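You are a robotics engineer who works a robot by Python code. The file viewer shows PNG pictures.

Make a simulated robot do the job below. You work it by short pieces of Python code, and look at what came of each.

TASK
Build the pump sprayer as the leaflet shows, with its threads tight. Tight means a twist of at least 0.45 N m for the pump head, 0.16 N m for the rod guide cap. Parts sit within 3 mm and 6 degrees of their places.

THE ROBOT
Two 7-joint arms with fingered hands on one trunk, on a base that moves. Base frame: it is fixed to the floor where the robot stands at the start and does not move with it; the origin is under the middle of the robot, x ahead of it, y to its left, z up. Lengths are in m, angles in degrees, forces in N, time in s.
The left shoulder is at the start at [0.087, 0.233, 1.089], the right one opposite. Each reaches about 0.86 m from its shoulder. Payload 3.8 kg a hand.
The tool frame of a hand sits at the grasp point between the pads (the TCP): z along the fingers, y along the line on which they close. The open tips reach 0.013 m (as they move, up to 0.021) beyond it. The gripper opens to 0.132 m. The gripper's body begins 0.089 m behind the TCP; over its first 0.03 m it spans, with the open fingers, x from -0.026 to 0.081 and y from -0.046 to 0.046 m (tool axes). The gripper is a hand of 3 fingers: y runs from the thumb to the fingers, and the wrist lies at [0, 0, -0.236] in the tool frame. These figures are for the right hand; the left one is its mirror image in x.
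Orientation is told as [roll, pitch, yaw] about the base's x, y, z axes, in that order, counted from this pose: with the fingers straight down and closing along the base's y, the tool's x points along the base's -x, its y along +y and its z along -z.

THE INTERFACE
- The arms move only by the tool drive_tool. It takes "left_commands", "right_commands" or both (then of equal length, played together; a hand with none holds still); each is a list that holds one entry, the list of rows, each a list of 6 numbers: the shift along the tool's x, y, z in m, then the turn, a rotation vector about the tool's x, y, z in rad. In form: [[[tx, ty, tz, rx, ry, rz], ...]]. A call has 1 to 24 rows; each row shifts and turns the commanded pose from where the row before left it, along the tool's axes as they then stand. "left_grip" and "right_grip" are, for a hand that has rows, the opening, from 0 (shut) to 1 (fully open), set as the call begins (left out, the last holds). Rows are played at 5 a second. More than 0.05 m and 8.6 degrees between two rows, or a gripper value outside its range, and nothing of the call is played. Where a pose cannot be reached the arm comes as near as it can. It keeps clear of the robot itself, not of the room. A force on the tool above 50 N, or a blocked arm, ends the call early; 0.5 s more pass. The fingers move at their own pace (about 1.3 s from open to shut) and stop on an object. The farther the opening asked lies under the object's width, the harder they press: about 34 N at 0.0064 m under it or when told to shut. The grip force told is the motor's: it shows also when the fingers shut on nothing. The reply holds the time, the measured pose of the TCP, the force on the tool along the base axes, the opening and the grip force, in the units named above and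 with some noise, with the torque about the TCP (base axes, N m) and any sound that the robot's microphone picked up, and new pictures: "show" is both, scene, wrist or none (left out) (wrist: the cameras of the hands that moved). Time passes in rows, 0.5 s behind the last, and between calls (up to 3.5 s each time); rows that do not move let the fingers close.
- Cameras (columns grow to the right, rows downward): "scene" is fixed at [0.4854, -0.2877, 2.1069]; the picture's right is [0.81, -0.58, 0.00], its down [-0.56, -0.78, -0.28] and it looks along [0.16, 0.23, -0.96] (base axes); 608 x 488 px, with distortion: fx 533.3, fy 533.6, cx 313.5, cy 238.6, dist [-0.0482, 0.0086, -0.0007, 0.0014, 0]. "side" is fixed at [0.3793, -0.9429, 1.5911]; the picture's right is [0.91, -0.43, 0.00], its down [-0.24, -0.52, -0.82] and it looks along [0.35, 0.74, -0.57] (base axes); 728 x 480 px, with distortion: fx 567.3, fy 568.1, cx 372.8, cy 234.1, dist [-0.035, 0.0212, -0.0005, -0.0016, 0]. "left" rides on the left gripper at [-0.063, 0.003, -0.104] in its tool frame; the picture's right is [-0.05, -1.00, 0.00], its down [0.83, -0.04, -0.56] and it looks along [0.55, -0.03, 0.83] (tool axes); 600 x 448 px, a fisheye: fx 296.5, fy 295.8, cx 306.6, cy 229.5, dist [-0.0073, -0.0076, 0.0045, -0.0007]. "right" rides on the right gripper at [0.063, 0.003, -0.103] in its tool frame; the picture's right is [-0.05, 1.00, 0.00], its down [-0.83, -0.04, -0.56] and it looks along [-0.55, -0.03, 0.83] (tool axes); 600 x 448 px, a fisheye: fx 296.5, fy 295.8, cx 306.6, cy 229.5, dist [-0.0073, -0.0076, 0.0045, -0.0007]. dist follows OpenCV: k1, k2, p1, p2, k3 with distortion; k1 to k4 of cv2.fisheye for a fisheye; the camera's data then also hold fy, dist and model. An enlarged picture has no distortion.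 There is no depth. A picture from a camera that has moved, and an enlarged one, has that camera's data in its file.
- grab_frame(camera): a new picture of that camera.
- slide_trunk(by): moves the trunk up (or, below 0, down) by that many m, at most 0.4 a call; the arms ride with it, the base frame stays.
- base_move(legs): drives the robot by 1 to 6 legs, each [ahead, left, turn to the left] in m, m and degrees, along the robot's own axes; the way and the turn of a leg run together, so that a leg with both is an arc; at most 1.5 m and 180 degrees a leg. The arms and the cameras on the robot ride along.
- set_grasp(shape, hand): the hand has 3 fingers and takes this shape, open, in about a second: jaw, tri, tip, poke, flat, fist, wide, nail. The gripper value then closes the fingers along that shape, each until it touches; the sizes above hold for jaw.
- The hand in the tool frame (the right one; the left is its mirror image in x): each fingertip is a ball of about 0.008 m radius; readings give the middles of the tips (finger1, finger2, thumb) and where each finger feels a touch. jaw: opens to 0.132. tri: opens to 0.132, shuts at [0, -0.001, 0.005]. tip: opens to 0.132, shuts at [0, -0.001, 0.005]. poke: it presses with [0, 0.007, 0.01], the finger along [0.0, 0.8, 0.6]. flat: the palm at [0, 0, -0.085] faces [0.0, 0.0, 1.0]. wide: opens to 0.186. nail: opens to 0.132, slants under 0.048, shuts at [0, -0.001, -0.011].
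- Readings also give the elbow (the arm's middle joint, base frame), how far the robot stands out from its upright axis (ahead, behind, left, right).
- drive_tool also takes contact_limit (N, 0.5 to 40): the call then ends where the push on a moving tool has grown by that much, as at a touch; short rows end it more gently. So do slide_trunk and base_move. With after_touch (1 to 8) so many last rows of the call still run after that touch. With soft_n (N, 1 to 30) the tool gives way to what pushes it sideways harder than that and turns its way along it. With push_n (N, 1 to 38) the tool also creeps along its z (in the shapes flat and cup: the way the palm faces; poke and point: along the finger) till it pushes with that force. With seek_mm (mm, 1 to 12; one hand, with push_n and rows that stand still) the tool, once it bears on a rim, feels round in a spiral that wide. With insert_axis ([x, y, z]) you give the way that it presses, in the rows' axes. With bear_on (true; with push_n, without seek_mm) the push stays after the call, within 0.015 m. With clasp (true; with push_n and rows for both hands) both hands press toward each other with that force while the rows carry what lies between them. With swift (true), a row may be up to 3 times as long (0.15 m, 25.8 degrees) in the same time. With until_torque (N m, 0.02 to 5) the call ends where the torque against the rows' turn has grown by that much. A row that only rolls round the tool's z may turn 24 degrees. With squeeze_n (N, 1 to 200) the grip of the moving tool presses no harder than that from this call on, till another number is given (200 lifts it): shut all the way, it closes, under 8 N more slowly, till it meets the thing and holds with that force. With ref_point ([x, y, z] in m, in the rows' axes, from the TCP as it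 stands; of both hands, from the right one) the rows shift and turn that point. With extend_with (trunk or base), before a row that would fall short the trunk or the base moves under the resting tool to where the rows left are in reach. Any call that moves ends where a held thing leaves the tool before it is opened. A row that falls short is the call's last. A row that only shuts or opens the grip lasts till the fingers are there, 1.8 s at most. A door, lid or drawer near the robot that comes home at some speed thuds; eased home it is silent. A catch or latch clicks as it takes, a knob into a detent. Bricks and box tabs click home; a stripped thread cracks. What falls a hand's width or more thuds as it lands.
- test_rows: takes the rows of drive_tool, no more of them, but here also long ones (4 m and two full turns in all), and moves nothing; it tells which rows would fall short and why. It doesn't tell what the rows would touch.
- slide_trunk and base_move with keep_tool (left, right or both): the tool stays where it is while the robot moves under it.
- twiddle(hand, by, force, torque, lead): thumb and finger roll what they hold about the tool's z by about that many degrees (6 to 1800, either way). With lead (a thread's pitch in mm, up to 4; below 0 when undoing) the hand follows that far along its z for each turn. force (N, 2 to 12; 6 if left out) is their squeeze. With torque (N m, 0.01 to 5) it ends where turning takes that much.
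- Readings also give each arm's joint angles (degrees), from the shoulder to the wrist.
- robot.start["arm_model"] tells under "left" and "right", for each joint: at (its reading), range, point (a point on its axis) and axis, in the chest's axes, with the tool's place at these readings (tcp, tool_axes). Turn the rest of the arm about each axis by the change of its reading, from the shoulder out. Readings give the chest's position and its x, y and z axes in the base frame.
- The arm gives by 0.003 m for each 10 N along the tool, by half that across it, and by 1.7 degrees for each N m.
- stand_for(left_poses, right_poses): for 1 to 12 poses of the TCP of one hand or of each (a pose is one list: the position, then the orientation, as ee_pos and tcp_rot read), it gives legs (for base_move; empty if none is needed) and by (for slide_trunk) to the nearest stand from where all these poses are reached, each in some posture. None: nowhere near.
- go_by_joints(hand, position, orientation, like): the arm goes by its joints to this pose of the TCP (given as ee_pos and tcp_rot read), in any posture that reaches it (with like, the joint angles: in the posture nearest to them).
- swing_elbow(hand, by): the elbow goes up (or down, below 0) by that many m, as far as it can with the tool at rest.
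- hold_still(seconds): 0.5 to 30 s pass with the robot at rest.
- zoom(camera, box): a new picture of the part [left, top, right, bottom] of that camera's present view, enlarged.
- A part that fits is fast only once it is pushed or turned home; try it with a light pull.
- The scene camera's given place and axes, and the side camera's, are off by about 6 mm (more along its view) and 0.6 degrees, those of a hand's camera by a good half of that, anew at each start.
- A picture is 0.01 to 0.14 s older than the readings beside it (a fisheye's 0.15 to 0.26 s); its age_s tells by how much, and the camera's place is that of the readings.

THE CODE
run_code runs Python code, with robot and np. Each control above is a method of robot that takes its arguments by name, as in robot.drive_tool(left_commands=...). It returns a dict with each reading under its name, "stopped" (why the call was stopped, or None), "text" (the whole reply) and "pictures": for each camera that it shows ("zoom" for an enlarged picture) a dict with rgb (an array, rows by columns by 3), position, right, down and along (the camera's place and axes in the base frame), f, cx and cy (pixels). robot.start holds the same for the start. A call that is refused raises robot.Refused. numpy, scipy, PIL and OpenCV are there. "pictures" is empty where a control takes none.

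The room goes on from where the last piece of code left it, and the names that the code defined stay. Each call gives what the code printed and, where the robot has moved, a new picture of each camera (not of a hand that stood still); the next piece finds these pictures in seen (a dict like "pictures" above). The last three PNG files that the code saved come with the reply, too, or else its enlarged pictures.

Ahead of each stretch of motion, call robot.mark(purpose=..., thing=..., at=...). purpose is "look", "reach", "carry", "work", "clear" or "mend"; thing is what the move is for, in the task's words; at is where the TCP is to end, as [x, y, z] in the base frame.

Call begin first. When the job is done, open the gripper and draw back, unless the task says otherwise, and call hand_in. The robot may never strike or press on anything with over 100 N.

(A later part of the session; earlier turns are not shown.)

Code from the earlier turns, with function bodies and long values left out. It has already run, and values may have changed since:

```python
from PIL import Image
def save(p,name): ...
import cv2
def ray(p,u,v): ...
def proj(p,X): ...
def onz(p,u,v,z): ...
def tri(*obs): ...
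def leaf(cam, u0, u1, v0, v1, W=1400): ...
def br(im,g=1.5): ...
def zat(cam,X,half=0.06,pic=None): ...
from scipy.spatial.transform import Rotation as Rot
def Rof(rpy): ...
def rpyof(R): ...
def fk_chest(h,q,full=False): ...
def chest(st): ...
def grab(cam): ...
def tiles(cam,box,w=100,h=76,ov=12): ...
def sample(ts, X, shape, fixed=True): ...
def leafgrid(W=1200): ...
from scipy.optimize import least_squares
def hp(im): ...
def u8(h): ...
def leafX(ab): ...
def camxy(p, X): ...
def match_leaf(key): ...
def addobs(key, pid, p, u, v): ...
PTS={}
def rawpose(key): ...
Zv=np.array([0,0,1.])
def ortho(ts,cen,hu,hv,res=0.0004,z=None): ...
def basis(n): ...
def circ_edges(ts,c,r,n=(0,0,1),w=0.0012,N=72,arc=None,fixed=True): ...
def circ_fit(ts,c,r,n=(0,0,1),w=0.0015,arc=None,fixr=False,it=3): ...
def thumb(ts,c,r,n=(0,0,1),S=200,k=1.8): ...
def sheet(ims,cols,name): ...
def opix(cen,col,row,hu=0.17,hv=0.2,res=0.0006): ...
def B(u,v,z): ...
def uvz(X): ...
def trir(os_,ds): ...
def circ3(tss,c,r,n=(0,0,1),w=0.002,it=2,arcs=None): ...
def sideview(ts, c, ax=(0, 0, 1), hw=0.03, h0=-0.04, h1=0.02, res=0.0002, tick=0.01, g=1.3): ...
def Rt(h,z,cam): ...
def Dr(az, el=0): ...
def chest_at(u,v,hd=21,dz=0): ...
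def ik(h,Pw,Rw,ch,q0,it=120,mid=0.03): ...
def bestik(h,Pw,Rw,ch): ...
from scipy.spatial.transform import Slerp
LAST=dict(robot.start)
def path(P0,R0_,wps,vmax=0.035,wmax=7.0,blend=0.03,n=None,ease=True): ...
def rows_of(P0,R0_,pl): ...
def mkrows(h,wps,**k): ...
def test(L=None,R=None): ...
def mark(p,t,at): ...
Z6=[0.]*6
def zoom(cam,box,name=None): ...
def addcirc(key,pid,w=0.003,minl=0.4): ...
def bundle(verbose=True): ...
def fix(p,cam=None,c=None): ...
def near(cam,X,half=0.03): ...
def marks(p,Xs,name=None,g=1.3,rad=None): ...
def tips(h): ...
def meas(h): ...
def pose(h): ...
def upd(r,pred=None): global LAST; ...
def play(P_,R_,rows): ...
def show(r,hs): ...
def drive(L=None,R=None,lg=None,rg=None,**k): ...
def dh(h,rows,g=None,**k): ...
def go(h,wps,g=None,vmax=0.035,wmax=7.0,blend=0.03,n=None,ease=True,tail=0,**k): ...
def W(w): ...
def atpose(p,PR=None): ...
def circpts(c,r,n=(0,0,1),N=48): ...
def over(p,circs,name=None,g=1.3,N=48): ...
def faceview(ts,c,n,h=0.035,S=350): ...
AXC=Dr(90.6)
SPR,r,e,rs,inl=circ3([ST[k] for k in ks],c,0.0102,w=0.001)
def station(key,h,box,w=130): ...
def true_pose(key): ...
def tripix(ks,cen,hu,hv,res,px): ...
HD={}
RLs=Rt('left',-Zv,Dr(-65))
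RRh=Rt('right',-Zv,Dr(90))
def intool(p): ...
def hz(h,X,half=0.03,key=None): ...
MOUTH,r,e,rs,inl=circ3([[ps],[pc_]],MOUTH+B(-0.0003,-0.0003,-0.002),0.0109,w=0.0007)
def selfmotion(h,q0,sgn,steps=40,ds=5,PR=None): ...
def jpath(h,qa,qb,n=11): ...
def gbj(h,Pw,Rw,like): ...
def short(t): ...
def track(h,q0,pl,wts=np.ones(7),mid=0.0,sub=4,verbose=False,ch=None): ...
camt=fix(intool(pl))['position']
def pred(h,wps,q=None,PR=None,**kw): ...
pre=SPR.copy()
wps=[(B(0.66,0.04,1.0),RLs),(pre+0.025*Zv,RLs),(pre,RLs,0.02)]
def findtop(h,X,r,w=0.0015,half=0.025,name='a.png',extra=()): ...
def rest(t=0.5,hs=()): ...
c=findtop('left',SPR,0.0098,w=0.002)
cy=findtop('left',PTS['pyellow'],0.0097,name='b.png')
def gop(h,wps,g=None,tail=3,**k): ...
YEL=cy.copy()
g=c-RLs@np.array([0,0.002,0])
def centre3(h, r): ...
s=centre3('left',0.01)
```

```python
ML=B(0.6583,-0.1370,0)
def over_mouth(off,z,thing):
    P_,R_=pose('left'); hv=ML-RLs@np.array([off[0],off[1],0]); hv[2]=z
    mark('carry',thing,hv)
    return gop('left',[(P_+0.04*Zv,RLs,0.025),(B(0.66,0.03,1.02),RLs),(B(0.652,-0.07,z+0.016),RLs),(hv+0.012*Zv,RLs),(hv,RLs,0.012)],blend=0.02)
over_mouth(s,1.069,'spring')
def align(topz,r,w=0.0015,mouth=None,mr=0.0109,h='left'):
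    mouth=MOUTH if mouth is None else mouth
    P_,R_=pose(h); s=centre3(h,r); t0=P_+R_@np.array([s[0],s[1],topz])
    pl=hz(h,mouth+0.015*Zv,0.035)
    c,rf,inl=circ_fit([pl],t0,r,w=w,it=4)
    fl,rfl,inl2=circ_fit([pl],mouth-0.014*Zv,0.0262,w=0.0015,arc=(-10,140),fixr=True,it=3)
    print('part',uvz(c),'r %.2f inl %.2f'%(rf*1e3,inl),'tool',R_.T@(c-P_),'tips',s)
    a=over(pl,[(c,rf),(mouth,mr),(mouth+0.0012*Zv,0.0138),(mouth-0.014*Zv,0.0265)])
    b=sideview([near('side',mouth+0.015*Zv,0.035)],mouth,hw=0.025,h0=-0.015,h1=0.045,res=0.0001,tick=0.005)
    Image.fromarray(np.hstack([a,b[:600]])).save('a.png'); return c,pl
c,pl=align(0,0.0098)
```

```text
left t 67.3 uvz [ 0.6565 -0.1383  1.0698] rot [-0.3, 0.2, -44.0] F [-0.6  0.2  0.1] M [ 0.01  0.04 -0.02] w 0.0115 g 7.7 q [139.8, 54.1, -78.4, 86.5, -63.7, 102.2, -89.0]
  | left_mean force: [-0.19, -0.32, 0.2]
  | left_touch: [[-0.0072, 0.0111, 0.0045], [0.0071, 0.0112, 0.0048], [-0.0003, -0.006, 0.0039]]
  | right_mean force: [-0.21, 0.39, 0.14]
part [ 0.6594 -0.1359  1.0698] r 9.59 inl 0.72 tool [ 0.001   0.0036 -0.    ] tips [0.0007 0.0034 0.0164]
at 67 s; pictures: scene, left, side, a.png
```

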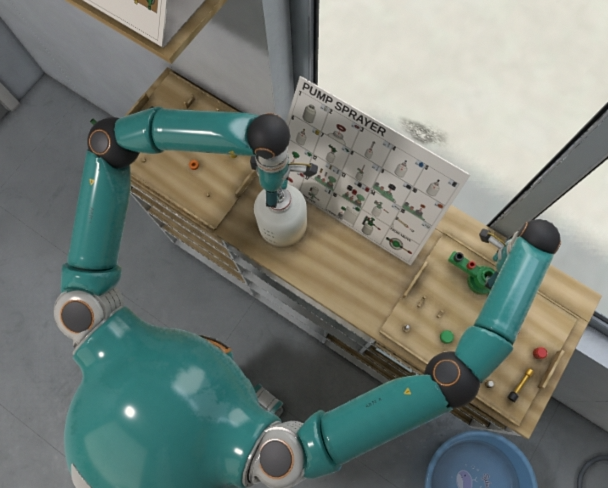

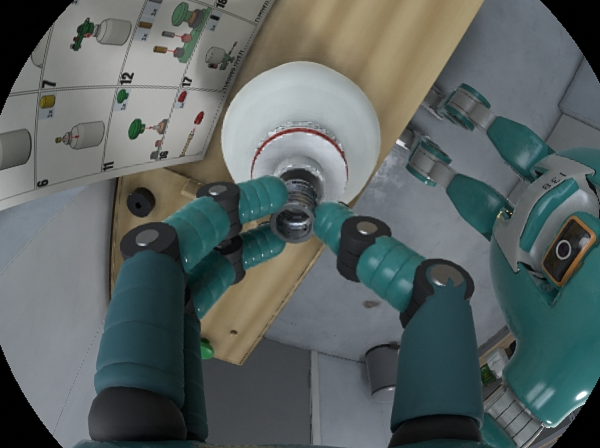

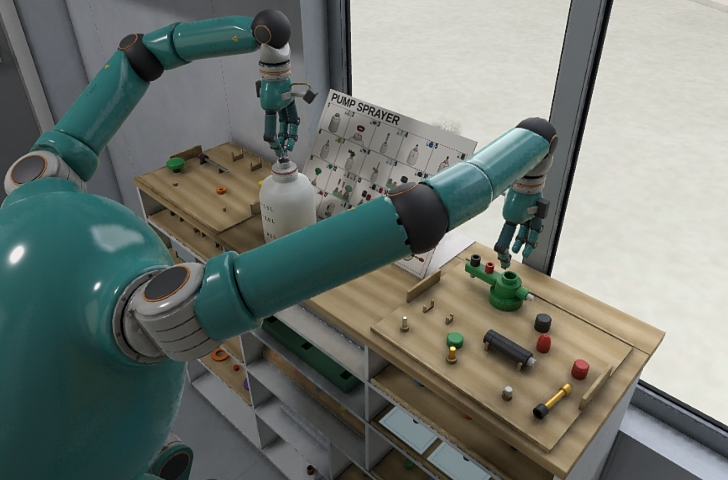

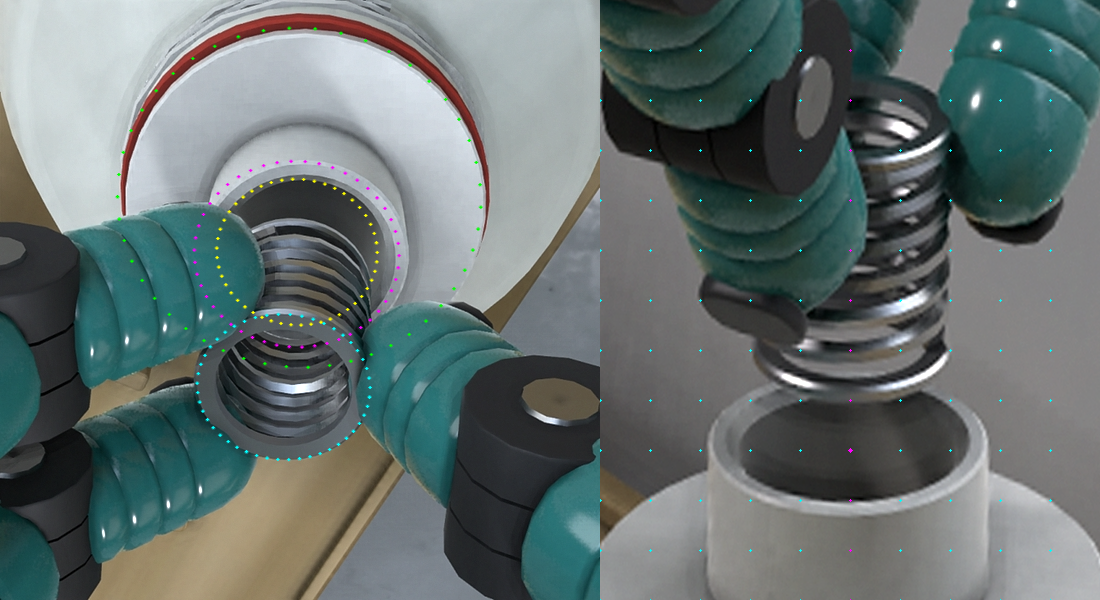

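```python
P_,R_=pose('left'); d=R_@np.array([0,-0.0006,0])+B(-0.0002,0.0001,0); tg=P_+d; tg[2]=1.0535
mark('carry','spring',tg)
r=go('left',[(P_+d-0.004*Zv,None),(tg,None)],vmax=0.0035,blend=0,ease=False,contact_limit=2.5)
if not r['stopped'] or pose('left')[0][2]<1.056:
    mark('clear','spring',tg); dh('left',[Z6]*4,W(0.034))
save(near('side',MOUTH+0.01*Zv,0.03),'a.png')
```

```text
left t 68.8 uvz [ 0.6555 -0.1383  1.0528] rot [-0.3, 0.3, -44.0] F [ 0.5  0.  -0.1] M [-0.   -0.01 -0.01] w 0.0115 g 8.4 q [138.1, 54.6, -78.6, 89.1, -64.6, 100.4, -88.0]
  | left_touch: [[-0.0076, 0.011, 0.0049], [0.0068, 0.0115, 0.0045], [0.0007, -0.0063, 0.0043]]
left t 70.6 uvz [ 0.6555 -0.1382  1.0526] rot [-0.3, 0.2, -44.0] F [ 0.2 -0.4 -0.2] M [-0.04  0.04  0.02] w 0.0345 g 0.1 q [138.1, 54.6, -78.6, 89.0, -64.6, 100.4, -88.0]
  | left_mean force: [0.17, -0.06, -0.04]
  | right_mean force: [0.1, -0.03, 0.22]
  | heard: thud
at 71 s; pictures: scene, left, side, a.png
```

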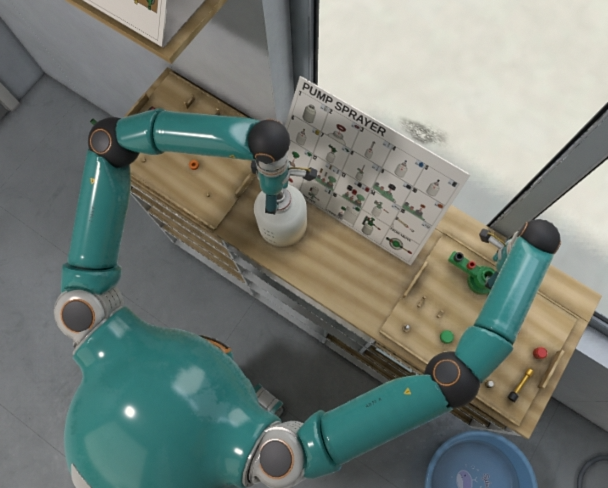

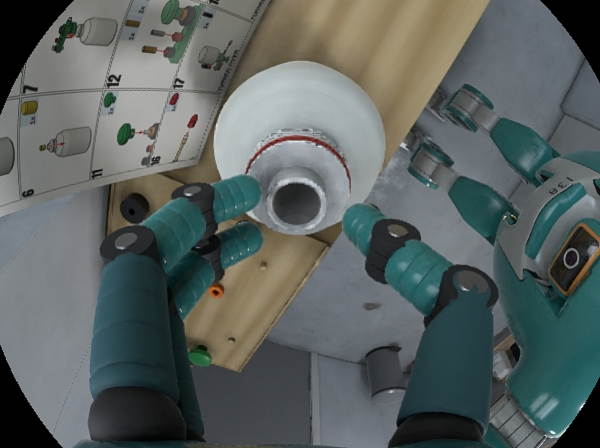

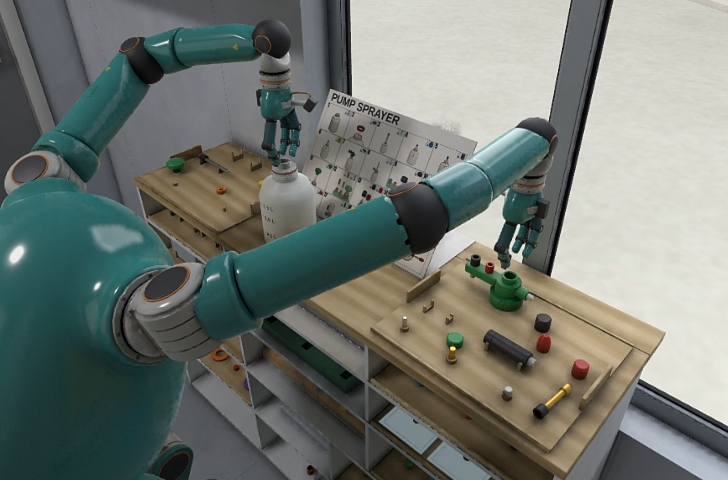

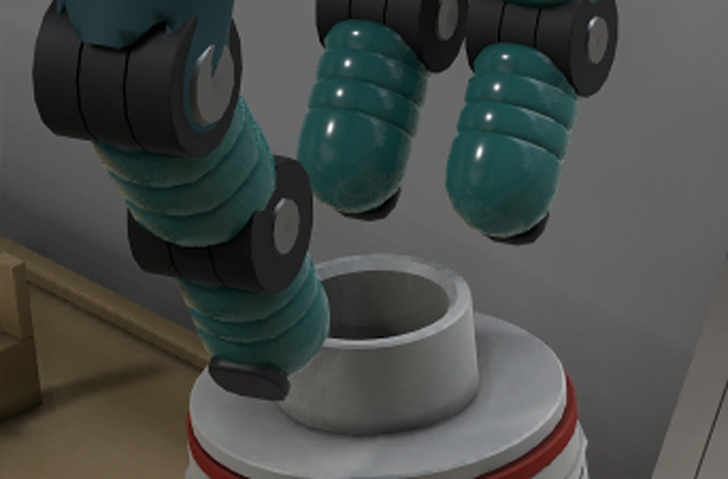

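```python
cm=findtop('left',MOUTH,0.0109,w=0.0015,name='b.png')
P_,R_=pose('left'); g=YEL-RLs@np.array([0,0.002,0]); g[2]=0.868
mark('reach','yellow retainer',g)
gop('left',[(P_+0.014*Zv,RLs,0.014),(B(0.665,-0.05,1.055),RLs),(B(0.72,0.06,0.96),RLs),(g+0.03*Zv,RLs),(g,RLs,0.012)],blend=0.02,tail=0)
dh('left',[Z6],0,squeeze_n=8); print(LAST['left_fingertips']); s=centre3('left',0.01); print(s)
ML=(ML+B(*uvz(cm)[:2],0))/2; print(uvz(ML))
if 0.009<LAST['left_gripper_width']<0.016:
    over_mouth(s,1.066,'yellow retainer'); c,pl=align(-0.001,0.0088)
```

```text
fit [ 0.6578 -0.1367  1.0365] r 11.14 inl 1.00 shift [-1.2 -0.1  0. ] tool [0.0003 0.0028 0.0161]
left t 73.7 uvz [0.739  0.0744 0.8679] rot [0.1, -0.1, -44.0] F [ 0.4 -0.   0.2] M [-0.   -0.01 -0.04] w 0.0345 g 0.1 q [114.9, 73.2, -85.8, 85.7, -78.8, 83.6, -118.0]
left t 75.2 uvz [0.7391 0.074  0.8679] rot [0.2, -0.2, -44.0] F [-1.1 -0.1  0.1] M [ 0.   -0.02 -0.01] w 0.0129 g 5.6 q [114.9, 73.2, -85.8, 85.8, -78.8, 83.5, -118.0]
  | left_mean force: [0.02, 0.42, 0.19]
  | left_touch: [[-0.0056, 0.0091, 0.0053], [0.007, 0.0087, 0.0053], [0.0006, -0.0091, 0.004]]
  | right_mean force: [-0.15, 0.09, 0.22]
[[-0.0117, 0.0133, 0.0051], [0.0122, 0.0143, 0.005], [-0.0002, -0.0163, 0.0043]]
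[0.0008 0.0013 0.0173]
[ 0.6581 -0.1368  0.    ]
left t 78.8 uvz [ 0.6574 -0.1376  1.0664] rot [-0.2, 0.1, -44.1] F [-0.1 -0.5  0.1] M [ 0.01  0.01 -0.02] w 0.0122 g 8.2 q [138.3, 54.2, -77.5, 87.2, -64.7, 102.0, -88.7]
  | left_mean force: [0.04, 0.07, 0.02]
  | left_touch: [[-0.0066, 0.0084, 0.0047], [0.0068, 0.0087, 0.0056], [-0.0001, -0.0077, 0.0038]]
  | right_mean force: [0.45, -0.07, -0.13]
part [ 0.6589 -0.1361  1.0674] r 8.78 inl 0.79 tool [ 0.0007  0.002  -0.001 ] tips [0.0002 0.0019 0.0165]
at 79 s; pictures: scene, left, side, b.png, a.png
```

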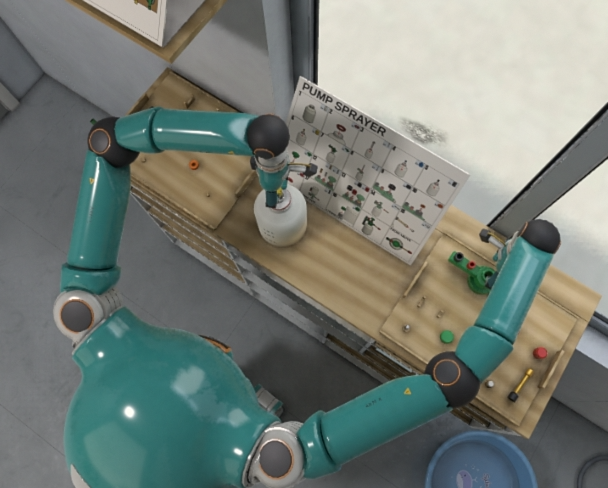

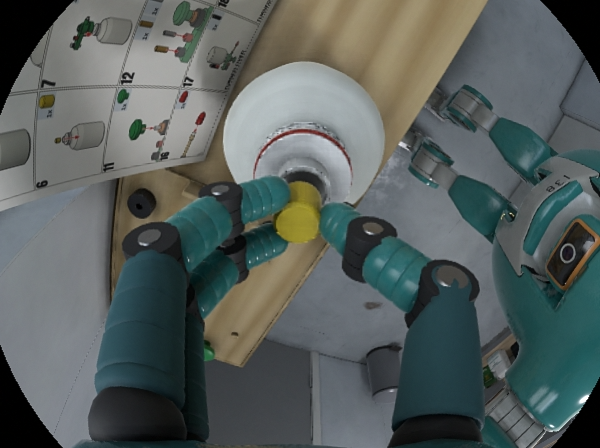

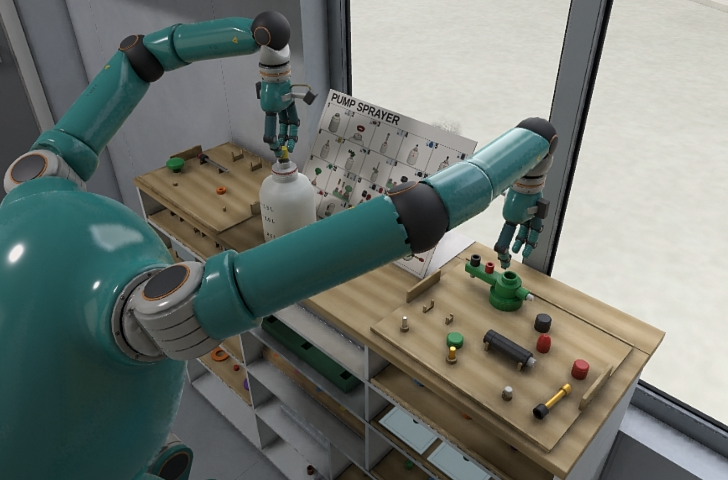

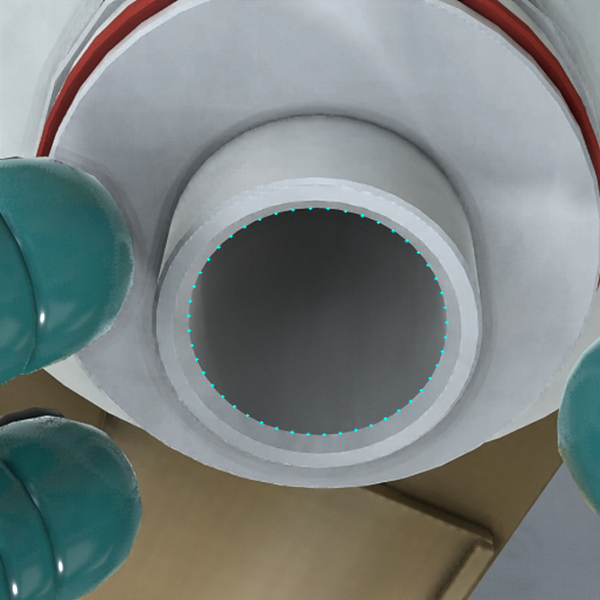

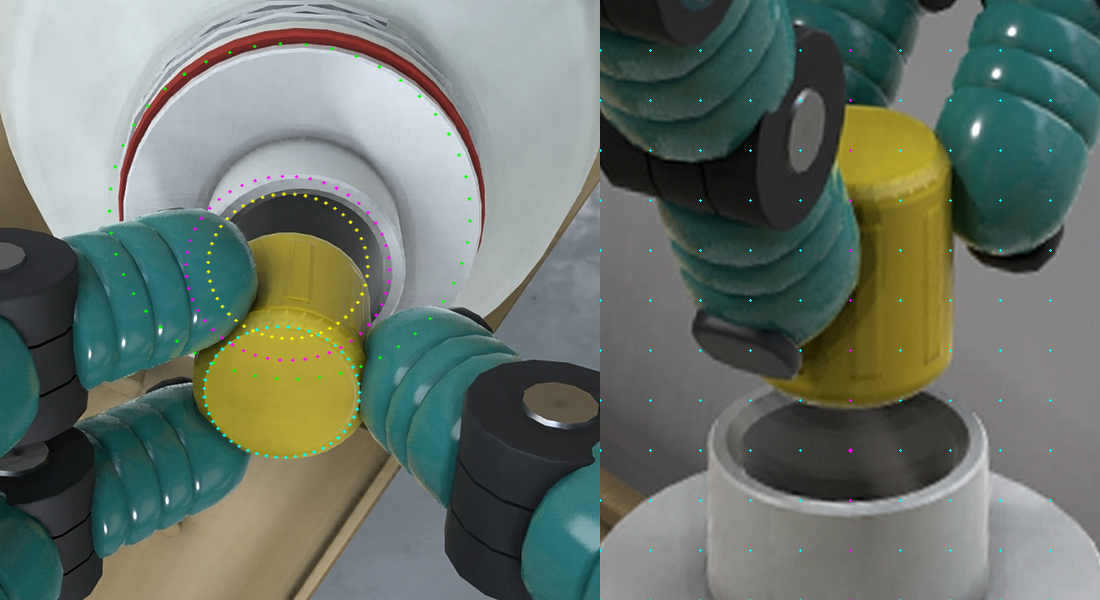

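```python
P_,R_=pose('left'); d=R_@np.array([-0.0009,-0.0019,0]); tg=P_+d; tg[2]=1.053
mark('carry','yellow retainer',tg)
r=go('left',[(P_+d-0.002*Zv,None),(tg,None)],vmax=0.003,blend=0,ease=False,contact_limit=2.5)
if not r['stopped'] or pose('left')[0][2]<1.056:
    mark('clear','yellow retainer',tg); dh('left',[Z6]*4,W(0.034))
save(near('side',MOUTH+0.01*Zv,0.03),'a.png')
```

```text
left t 80.1 uvz [ 0.6556 -0.1395  1.0538] rot [-0.2, 0.1, -44.1] F [-0.7  0.5  0.2] M [0.02 0.02 0.02] w 0.0122 g 7.8 q [137.1, 54.3, -77.6, 89.0, -65.4, 100.5, -87.7]
  | left_touch: [[-0.0077, 0.0094, 0.0048], [0.0072, 0.0085, 0.0043], [-0.0003, -0.0079, 0.0033]]
left t 81.9 uvz [ 0.6553 -0.1396  1.0542] rot [-0.2, 0.1, -44.1] F [-0.1 -1.1  0.1] M [-0.02 -0.    0.01] w 0.0343 g 0.1 q [137.1, 54.3, -77.6, 89.0, -65.4, 100.6, -87.7]
  | left_mean force: [0.03, -0.16, -0.01]
  | right_mean force: [0.23, -0.08, -0.03]
at 82 s; pictures: scene, left, side, a.png
```

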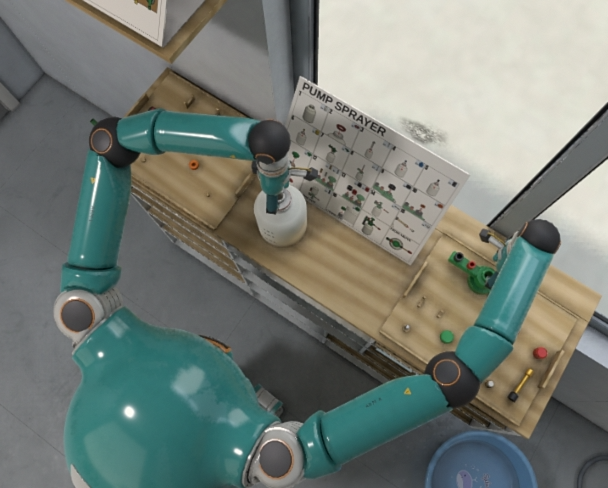

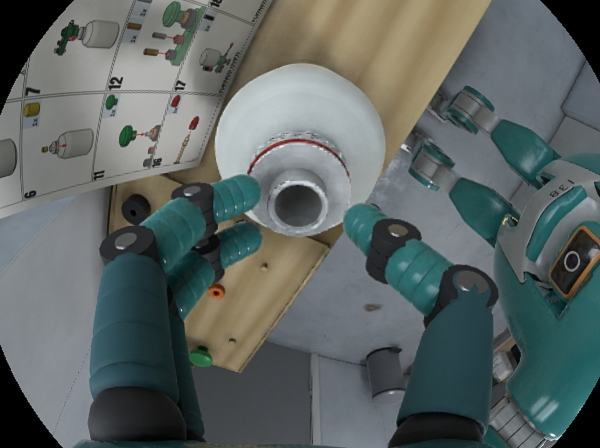

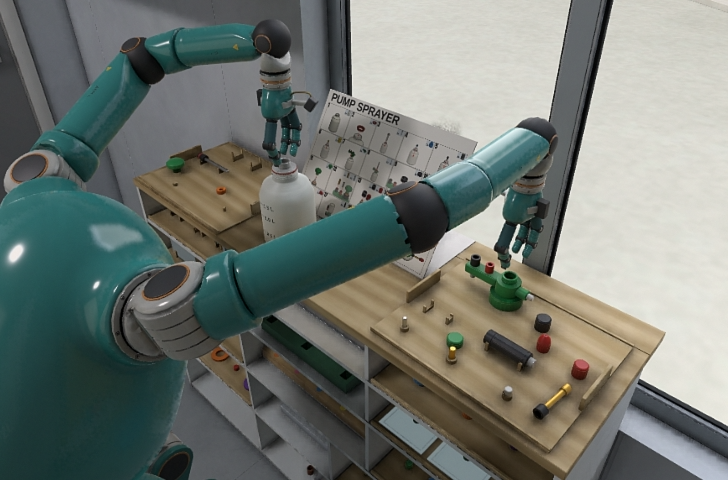

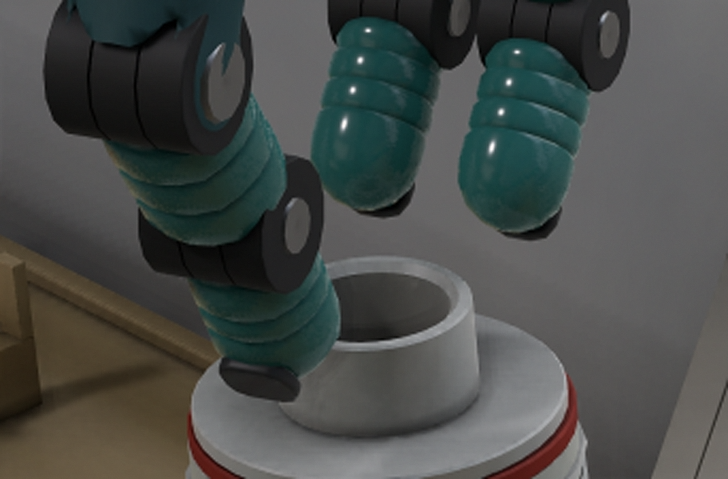

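```python
P_,R_=pose('left')
look=ML-RLs@camt; look[2]=1.062
mark('clear','yellow retainer',look)
gop('left',[(P_+0.011*Zv,RLs,0.012),(look,RLs)],vmax=0.025,blend=0.008,g=1.0)
p=hz('left',MOUTH,0.02); cm,rm,inl=circ_fit([p],MOUTH,0.0109,w=0.002); print(uvz(cm),rm,inl)
cam=fix(p)['position']; y0=cm.copy(); y0[2]=0.971
cy,ry,inl=circ_fit([p],y0,0.0103,w=0.0015); print(uvz(cy),ry,inl,'z of a 10.3 mm circle',cam[2]-(cam[2]-0.971)*0.0103/ry, 'mouth',cam[2]-(cam[2]-cm[2])*0.0109/rm)
over(p,[(cm,rm),(cy,ry)],'a.png',g=1.6)
hc=findtop('right',HD['boss'],0.0148,name='b.png',half=0.06,extra=((-0.012,0.024),(-0.0405,0.033)))
station('right5','right',[30,0,350,350],120)
hb2=findtop('right',HD['bs'],0.01,name='c.png'); hr2=findtop('right',HD['rs'],0.0082,name='c.png')
```

```text
left t 83.6 uvz [ 0.6288 -0.078   1.0614] rot [-0.1, 0.0, -44.1] F [ 0.5  0.  -0.1] M [ 0.01 -0.06 -0.04] w 0.1319 g 0.2 q [137.6, 65.9, -77.2, 99.0, -62.8, 101.6, -88.7]
  | left_mean force: [-0.13, 0.28, -0.23]
  | right_mean force: [-0.22, -0.11, -0.17]
[ 0.6582 -0.1378  1.0365] 0.011824739009604141 0.5277777777777778
[ 0.6573 -0.1368  0.971 ] 0.009938348504194616 1.0 z of a 10.3 mm circle 0.9639588945741147 mouth 1.0465333331676419
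fit [ 0.8097 -0.617   0.9087] r 15.00 inl 0.56 shift [0.5 0.7 0. ] tool [ 0.0017 -0.0012  0.0474]
fit [ 0.8099 -0.5381  0.9106] r 10.86 inl 0.57 shift [-0.  -0.6  0. ] tool [ 0.0806 -0.0009  0.0453]
fit [ 0.8101 -0.5716  0.911 ] r 7.71 inl 0.76 shift [ 0.5 -0.   0. ] tool [ 0.0471 -0.0008  0.045 ]
at 84 s; pictures: scene, left, side, a.png, b.png, c.png
```

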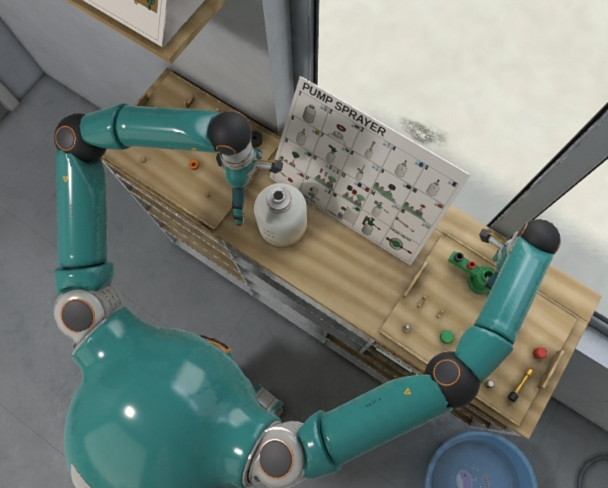

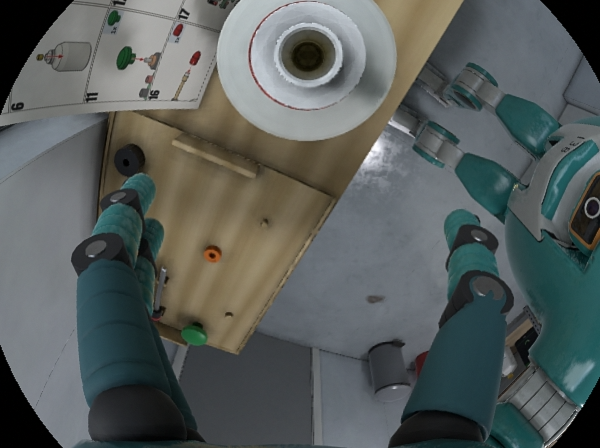

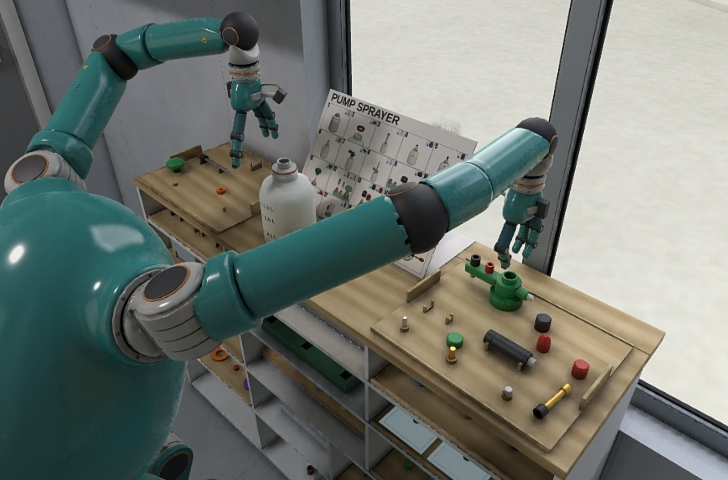

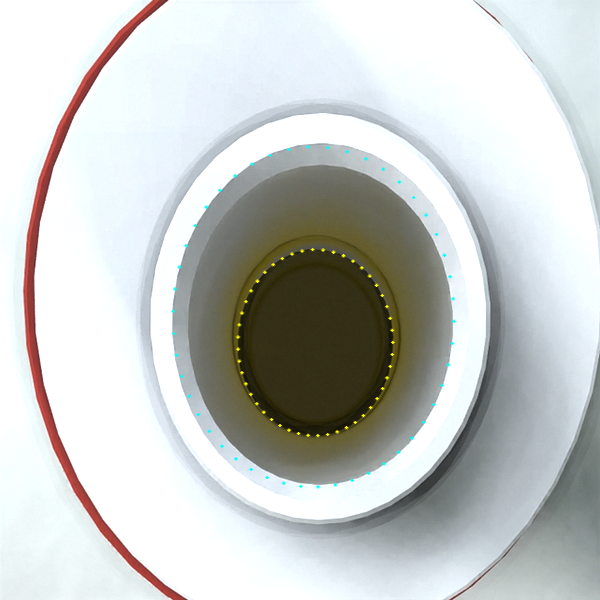

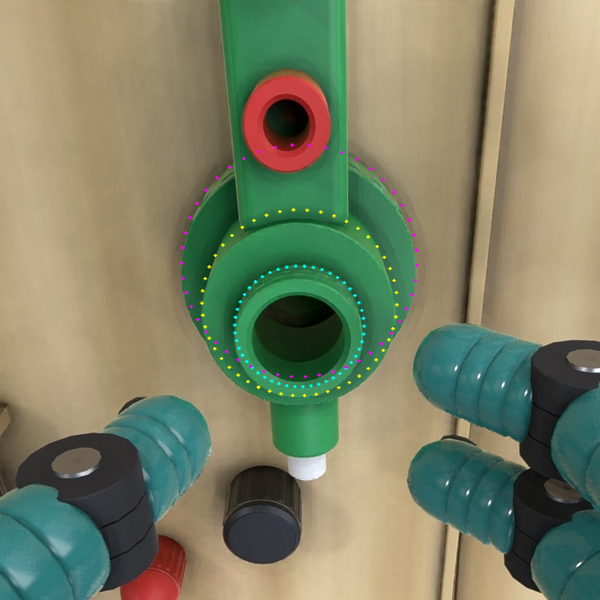

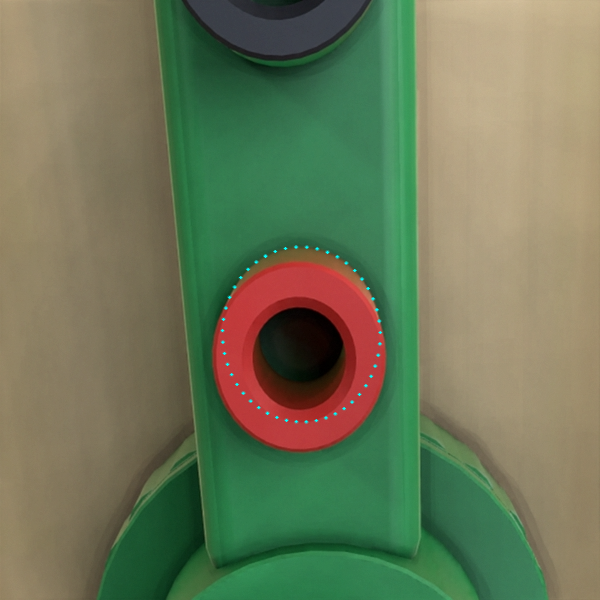

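```python
def coarse(ts,c,r,n=(0,0,1),rng=0.004,res=0.00015,arc=None):
    e1,e2,n=basis(n); rs=np.atleast_1d(r); h=rs.max()+rng+0.001; S=int(2*h/res)|1; t=(np.arange(S)-S//2)*res
    a,b=np.meshgrid(t,t); im=sample(ts,c+a.reshape(-1,1)*e1+b.reshape(-1,1)*e2,(S,S)); valid=cv2.erode((im.sum(2)>0).astype(np.uint8),np.ones((9,9)))
    im=cv2.GaussianBlur(np.sqrt(im.astype(np.float32)+2),(0,0),1.5); gx=cv2.Sobel(im,cv2.CV_32F,1,0); gy=cv2.Sobel(im,cv2.CV_32F,0,1)
    m=int(rng/res); sc=np.zeros((2*m+1,2*m+1)); th=np.linspace(0,2*np.pi,90,endpoint=False) if arc is None else np.radians(np.linspace(*arc,60))
    for ang in th:
        g=np.sqrt(np.linalg.norm(gx*np.cos(ang)+gy*np.sin(ang),axis=2))*valid
        for r_ in rs:
            x=S//2+int(round(r_*np.cos(ang)/res)); y=S//2+int(round(r_*np.sin(ang)/res)); sc+=g[y-m:y+m+1,x-m:x+m+1]
    j=np.unravel_index(sc.argmax(),sc.shape); return c+(j[1]-m)*res*e1+(j[0]-m)*res*e2
def findtop(h,X,r,rng=0.004,half=0.025,name='a.png',extra=(),n=(0,0,1),p=None,arc=None):
    p=p or hz(h,X,half); P_,R_=pose(h); c=coarse([p],np.array(X),r,n,rng,arc=arc); r=np.atleast_1d(r)[0]
    c,rf,inl=circ_fit([p],c,r,n,w=0.0006,it=2,arc=arc)
    print('fit',uvz(c).round(4),'r %.2f inl %.2f'%(rf*1e3,inl),'shift',(uvz(c-X)*1e3).round(1),'tool',R_.T@(c-P_))
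    findtop.im=over(p,[(c,rf,n)]+[(c+dz*np.array(n),rr,n) for dz,rr in extra],name); return c
print(uvz(pose('right')[0]),uvz(LAST['right_ee_pos']),uvz(meas('right')[0]))
hc=findtop('right',HD['boss'],0.0148,name='a.png',half=0.05,extra=((-0.012,0.024),(-0.0405,0.033)))
hb2=findtop('right',HD['bs'],0.01,name='b.png'); hr2=findtop('right',HD['rs'],0.0082,name='c.png')
```

```text
[ 0.8108 -0.6186  0.9561] [ 0.8112 -0.6189  0.956 ] [ 0.8109 -0.6184  0.9559]
fit [ 0.8094 -0.6199  0.9087] r 15.03 inl 0.81 shift [ 0.2 -2.3  0. ] tool [-0.0012 -0.0015  0.0474]
fit [ 0.8099 -0.5394  0.9106] r 10.02 inl 0.75 shift [-0.  -1.8  0. ] tool [ 0.0793 -0.0008  0.0453]
fit [ 0.8097 -0.5737  0.911 ] r 8.58 inl 0.83 shift [ 0.1 -2.1  0. ] tool [ 0.045  -0.0011  0.045 ]
at 84 s; pictures: a.png, b.png, c.png
```

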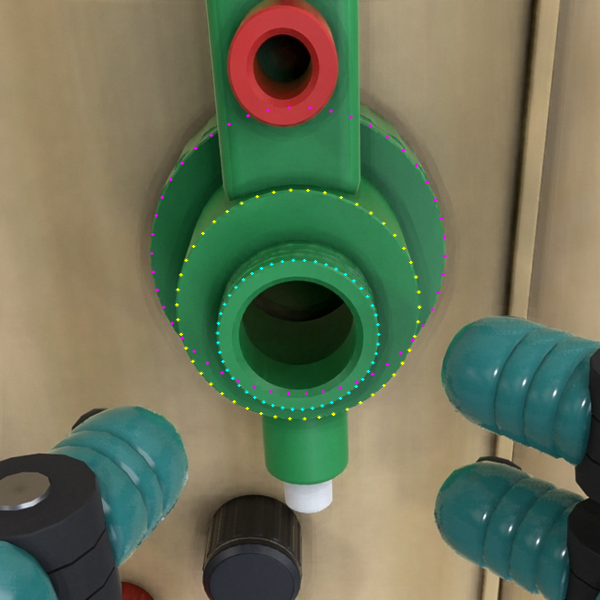

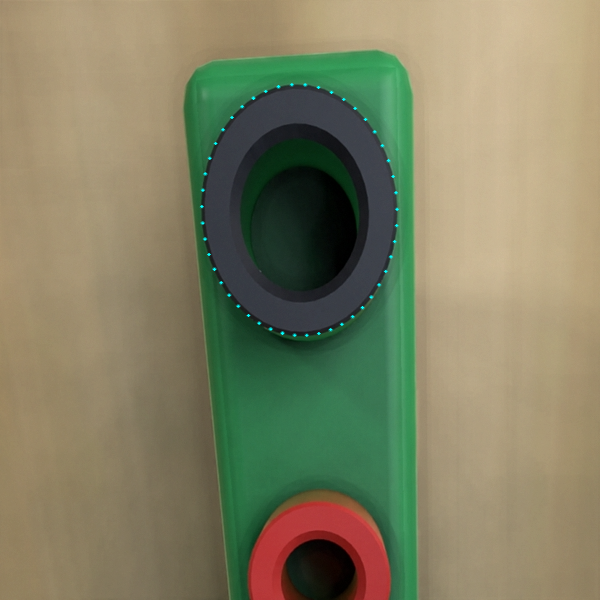

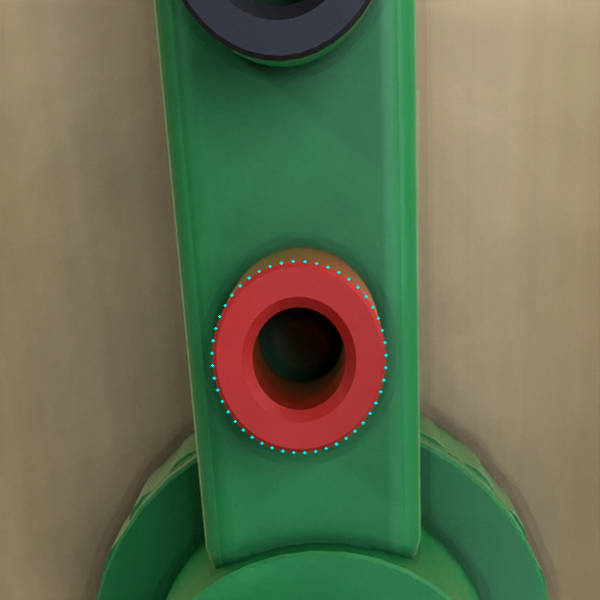

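```python
BA=B(*uvz(MOUTH)[:2],0)
RRod=Rt('left',Dr(0.6,-80),-AXC)
for az,el in ((-65,-10),(-50,-10)):
    RB=Rt('left',Dr(az,el),Zv); gB=BA+0.93*Zv-RB[:,2]*0.005; pB=BA-0.085*Dr(az)+0.975*Zv
    print(az,el); q=pred('left',[(pB+0.04*Zv,Slerp([0,1],Rot.from_matrix([RLs,RB]))(0.6).as_matrix()),(pB,RB)])
    print(' grasp'); q=pred('left',[(gB,RB)],q=q,PR=(pB,RB))
    print(' exit'); q=pred('left',[(gB-0.08*RB[:,2],RB),(B(0.68,0.1,0.96),Slerp([0,1],Rot.from_matrix([RB,RRod]))(0.5).as_matrix()),(B(0.715,0.27,0.9),RRod)],q=q,PR=(gB,RB))
RHs=Rt('right',-Zv,Dr(-45))
print('right'); P_,R_=pose('right')
wr=[(B(0.78,-0.58,0.99),Rt('right',-Zv,Dr(105))),(B(0.70,-0.44,1.06),Rt('right',-Zv,Dr(180))),(B(0.66,-0.28,1.10),Rt('right',-Zv,Dr(260))),(BA+1.10*Zv,RHs)]
q=pred('right',wr)
```

```text
-65 -10
    [136.  69. -76. 102. -63.  99. -88.] 0.0 [0.48 0.19 1.22]
    [130.  79. -71. 111. -64.  85. -90.] 0.0 [0.45 0.24 1.2 ]
    [121.  90. -67. 119. -64.  70. -95.] 0.0 [0.41 0.28 1.17]
    [ 111.  100.  -65.  126.  -60.   51. -104.] 0.0 [0.36 0.31 1.16]
    [ 100.  107.  -67.  130.  -48.   31. -123.] 0.0 [0.32 0.32 1.16]
    [  37.  105.  -14.  129.  -18.   19. -160.] 0.0001 [0.31 0.33 1.13]
    [  25.   90.   -5.  128.  -21.   20. -168.] 0.0 [0.3  0.34 1.05]
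    [  25.   90.   -5.  128.  -21.   20. -168.] 0.0 [0.3  0.34 1.05]
 grasp
    [  31.   89.  -11.  128.  -26.   18. -164.] 0.0 [0.31 0.34 1.04]
    [  43.   86.  -24.  128.  -33.   14. -159.] 0.0 [0.34 0.33 1.02]
    [  52.   83.  -36.  126.  -40.   10. -154.] 0.0 [0.36 0.32 1.01]
    [  56.   81.  -40.  125.  -44.    9. -151.] 0.0 [0.38 0.31 1.01]
    [  56.   81.  -40.  125.  -44.    9. -151.] 0.0 [0.38 0.31 1.01]
 exit
    [  49.   81.  -32.  126.  -44.   12. -152.] 0.0 [0.36 0.32 1.  ]
    [  24.   88.   -0.  122.  -39.   31. -154.] 0.0 [0.29 0.34 1.03]
    [  34.   97.   -3.  108.  -46.   53. -151.] 0.0 [0.31 0.34 1.09]
    [  56.   95.  -17.   96.  -63.   75. -152.] 0.0 [0.34 0.33 1.09]
    [  68.   91.  -27.   87.  -82.   88. -160.] 0.0 [0.37 0.32 1.08]
    [  73.   89.  -33.   84.  -91.   90. -165.] 0.0 [0.38 0.31 1.08]
-50 -10
    [137.  69. -76. 102. -63.  98. -87.] 0.0 [0.48 0.19 1.22]
    [131.  79. -71. 114. -66.  85. -85.] 0.0 [0.45 0.24 1.2 ]
    [124.  90. -68. 126. -69.  69. -83.] 0.0 [0.41 0.28 1.18]
    [115. 101. -66. 136. -74.  49. -82.] 0.0 [0.35 0.31 1.17]
    [105. 110. -69. 143. -85.  26. -79.] 0.0 [0.31 0.32 1.17]
    [  20.  105.    4.  143. -125.    9.  -49.] 0.0149 [0.3  0.33 1.13]
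    [  16.   93.    1.  140. -163.    4.  -24.] 0.0132 [0.28 0.34 1.06]
    [  16.   93.    1.  140. -163.    4.  -24.] 0.0132 [0.28 0.34 1.06]
 grasp
    [  24.   89.   -7.  143. -161.   12.  -28.] 0.0 [0.29 0.34 1.04]
    [  37.   83.  -20.  141. -159.   17.  -35.] 0.0 [0.32 0.33 1.  ]
    [  44.   76.  -27.  138. -157.   20.  -40.] 0.0 [0.35 0.31 0.97]
    [  46.   72.  -29.  136. -156.   22.  -44.] 0.0 [0.36 0.3  0.95]
    [  46.   72.  -29.  136. -156.   22.  -44.] 0.0 [0.36 0.3  0.95]
 exit
    [  41.   75.  -25.  138. -154.   20.  -45.] 0.0 [0.34 0.31 0.96]
    [   6.  100.    7.  137. -142.    0.  -46.] 0.0 [0.28 0.34 1.1 ]
    [  20.  134.  -17.  121. -148.  -27.  -32.] 0.0009 [0.31 0.26 1.26]
    [   7.  147.  -13.  101. -163.  -42.  -23.] 0.0 [0.35 0.21 1.3 ]
    [  -3.  142.  -19.   96. -149.  -37.  -57.] 0.0483 [0.36 0.23 1.26]
    [   2.  130.  -15.  114. -139.   11.  -88.] 0.0877 [0.33 0.28 1.23]
    [   2.  130.  -15.  114. -139.   11.  -88.] 0.0877 [0.33 0.28 1.23]
right
    [ 130.   66. -105.   48.  115.  -91.    4.] 0.0 [ 0.51 -0.62  1.18]
    [133.  72. -90.  73. 109. -99. -15.] 0.0 [ 0.48 -0.64  1.2 ]
    [ 133.   70.  -79.   83.  110. -105.  -40.] 0.0 [ 0.49 -0.63  1.21]
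    [ 134.   61.  -72.   85.  111. -108.  -68.] 0.0 [ 0.51 -0.59  1.21]
    [ 136.   49.  -67.   81.  111. -111. -100.] 0.0 [ 0.53 -0.53  1.22]
    [ 139.   32.  -65.   66.  106. -112. -137.] 0.0 [ 0.54 -0.43  1.22]
    [ 140.   23.  -64.   56.  104. -112. -156.] 0.0 [ 0.53 -0.38  1.22]
at 84 s; pictures: none, as the robot has not moved
```

```python
for az,el in ((-72,-3),(-80,-3)):
    RB=Rt('left',Dr(az,el),Zv); gB=BA+0.915*Zv-RB[:,2]*0.005; pB=BA-0.03*Dr(az)+0.985*Zv
    print(az,el); q=pred('left',[(pB-0.02*Dr(az)+0.03*Zv,Slerp([0,1],Rot.from_matrix([RLs,RB]))(0.6).as_matrix()),(pB,RB)])
    print(' grasp'); q=pred('left',[(gB,RB)],q=q,PR=(pB,RB))
    print(' exit'); q=pred('left',[(gB-0.06*RB[:,2]+0.01*Zv,Slerp([0,1],Rot.from_matrix([RB,RRod]))(0.15).as_matrix()),(B(0.69,0.06,0.95),Slerp([0,1],Rot.from_matrix([RB,RRod]))(0.65).as_matrix()),(B(0.715,0.27,0.9),RRod)],q=q,PR=(gB,RB))
```

```text
-72 -3
    [136.  68. -76. 101. -63.  99. -89.] 0.0 [0.49 0.19 1.22]
    [130.  77. -71. 109. -64.  86. -91.] 0.0 [0.46 0.23 1.2 ]
    [121.  85. -67. 115. -63.  71. -96.] 0.0 [0.43 0.27 1.17]
    [ 110.   92.  -64.  120.  -60.   54. -105.] 0.0 [0.4  0.29 1.15]
    [  98.   97.  -61.  123.  -50.   37. -121.] 0.0 [0.37 0.31 1.14]
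    [  79.   97.  -52.  124.  -29.   24. -150.] 0.0 [0.36 0.32 1.11]
    [  52.   85.  -29.  122.  -19.   23. -170.] 0.0 [0.36 0.32 1.03]
    [  47.   79.  -24.  121.  -23.   25. -170.] 0.0 [0.36 0.32 1.  ]
 grasp
    [  47.   77.  -24.  120.  -26.   25. -168.] 0.0 [0.36 0.31 0.98]
    [  46.   73.  -25.  119.  -31.   25. -168.] 0.0 [0.36 0.31 0.96]
    [  45.   69.  -26.  117.  -35.   25. -168.] 0.0 [0.36 0.3  0.94]
    [  45.   66.  -26.  116.  -38.   26. -167.] 0.0 [0.36 0.29 0.92]
    [  45.   66.  -26.  116.  -38.   26. -167.] 0.0 [0.36 0.29 0.92]
 exit
    [  44.   70.  -24.  117.  -40.   27. -164.] 0.0 [0.35 0.3  0.94]
    [  46.   88.  -20.  116.  -45.   40. -152.] 0.0 [0.34 0.33 1.04]
    [  62.   92.  -25.  109.  -58.   60. -143.] 0.0 [0.36 0.32 1.08]
    [  73.   90.  -31.  100.  -70.   78. -145.] 0.0 [0.38 0.31 1.09]
    [  75.   92.  -36.   91.  -79.   85. -156.] 0.0 [0.38 0.31 1.1 ]
    [  78.   92.  -41.   84.  -88.   87. -165.] 0.0 [0.38 0.31 1.1 ]
    [  78.   92.  -41.   84.  -88.   87. -165.] 0.0 [0.38 0.31 1.1 ]
-80 -3
    [136.  68. -76. 101. -63.  99. -89.] 0.0 [0.49 0.19 1.22]
    [129.  76. -71. 107. -63.  86. -94.] 0.0 [0.46 0.23 1.19]
    [ 120.   84.  -66.  112.  -61.   72. -101.] 0.0 [0.44 0.26 1.17]
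    [ 109.   90.  -63.  115.  -55.   57. -113.] 0.0 [0.41 0.29 1.15]
    [  96.   94.  -58.  117.  -43.   43. -131.] 0.0 [0.39 0.31 1.13]
    [  78.   92.  -49.  117.  -26.   35. -155.] 0.0 [0.38 0.31 1.1 ]
    [  57.   81.  -32.  114.  -19.   36. -171.] 0.0 [0.38 0.31 1.02]
    [  53.   76.  -26.  112.  -22.   38. -171.] 0.0 [0.38 0.31 0.99]
 grasp
    [  52.   74.  -26.  112.  -25.   38. -170.] 0.0 [0.38 0.3  0.97]
    [  51.   70.  -26.  111.  -29.   38. -170.] 0.0 [0.38 0.29 0.95]
    [  49.   66.  -27.  109.  -32.   38. -171.] 0.0 [0.38 0.29 0.93]
    [  49.   64.  -26.  108.  -35.   39. -170.] 0.0 [0.38 0.28 0.92]
    [  49.   64.  -26.  108.  -35.   39. -170.] 0.0 [0.38 0.28 0.92]
 exit
    [  48.   67.  -24.  110.  -37.   40. -167.] 0.0 [0.37 0.29 0.93]
    [  52.   83.  -21.  109.  -44.   50. -155.] 0.0 [0.36 0.32 1.02]
    [  65.   88.  -26.  104.  -57.   66. -146.] 0.0 [0.37 0.32 1.07]
    [  75.   89.  -32.   98.  -69.   81. -147.] 0.0 [0.39 0.31 1.09]
    [  77.   91.  -36.   90.  -78.   86. -157.] 0.0 [0.38 0.31 1.09]
    [  78.   92.  -42.   84.  -88.   87. -165.] 0.0 [0.38 0.31 1.1 ]
    [  78.   92.  -42.   84.  -88.   87. -165.] 0.0 [0.38 0.31 1.1 ]
at 84 s; pictures: none, as the robot has not moved
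```

```python
az=-68; RB=Rt('left',Dr(az,-3),Zv); gB=BA+0.915*Zv-RB[:,2]*0.005; pB=BA-0.03*Dr(az)+0.985*Zv
Pl,Rl=pose('left')
Lr=mkrows('left',[(pB-0.02*Dr(az)+0.035*Zv,Slerp([0,1],Rot.from_matrix([Rl,RB]))(0.6).as_matrix()),(pB,RB)],wmax=7.5)
P_,R_=pose('right'); g=hc-RRh@np.array([0,0.001,0]); g[2]=P_[2]-0.0675
Rr=[Z6]*2+mkrows('right',[(g+0.04*Zv,RRh),(g,RRh)],vmax=0.012); n=max(len(Lr),len(Rr)); Lr+=[Z6]*(n-len(Lr)); Rr+=[Z6]*(n-len(Rr))
r=test(Lr,Rr)
if 'every row' in r['text']:
    mark('reach','pump head',g); drive(Lr,Rr,rg=W(0.062))
    dh('right',[Z6],0,squeeze_n=34); print(LAST['right_fingertips'],centre3('right',0.024))
```

```text
every row is in reach
left fingertips at the last pose, as now bent (base frame): [[0.704, 0.176, 0.997], [0.702, 0.178, 0.973], [0.593, 0.076, 0.984]]
right fingertips at the last pose, as now bent (base frame): [[0.996, -0.268, 0.884], [1.004, -0.291, 0.884], [0.95, -0.298, 0.884]]
left t 86.8 uvz [ 0.6478 -0.1086  0.9847] rot [7.3, -86.8, -54.1] F [ 0.1  1.  -0.4] M [-0.02 -0.05  0.01] w 0.1319 g 0.0 q [46.5, 82.2, -25.1, 124.4, -18.5, 17.2, -173.6]
right t 86.8 uvz [ 0.8085 -0.6192  0.889 ] rot [0.2, -0.1, -68.9] F [0.5 0.  0.6] M [-0.01 -0.02 -0.02] w 0.0615 g 0.0 q [123.3, 65.6, -106.6, 50.4, 116.1, -82.3, 6.7]
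right t 88.1 uvz [ 0.8086 -0.6189  0.889 ] rot [0.1, -0.1, -68.9] F [ 0.6 -0.4 -0.5] M [ 0.02 -0.03 -0.02] w 0.0402 g 33.8 q [123.3, 65.6, -106.6, 50.4, 116.1, -82.3, 6.7]
  | left_mean force: [-0.11, -0.02, -0.25]
  | right_mean force: [-0.17, -0.06, 0.04]
  | right_touch: [[0.0096, 0.0232, 0.0056], [-0.0099, 0.0215, 0.0044], [0.0006, -0.0228, 0.0042]]
[[0.012, 0.0278, 0.0049], [-0.0115, 0.0276, 0.0062], [-0.0003, -0.0271, 0.004]] [0.0005 0.0017 0.0285]
at 88 s; pictures: scene, right, left, side
```

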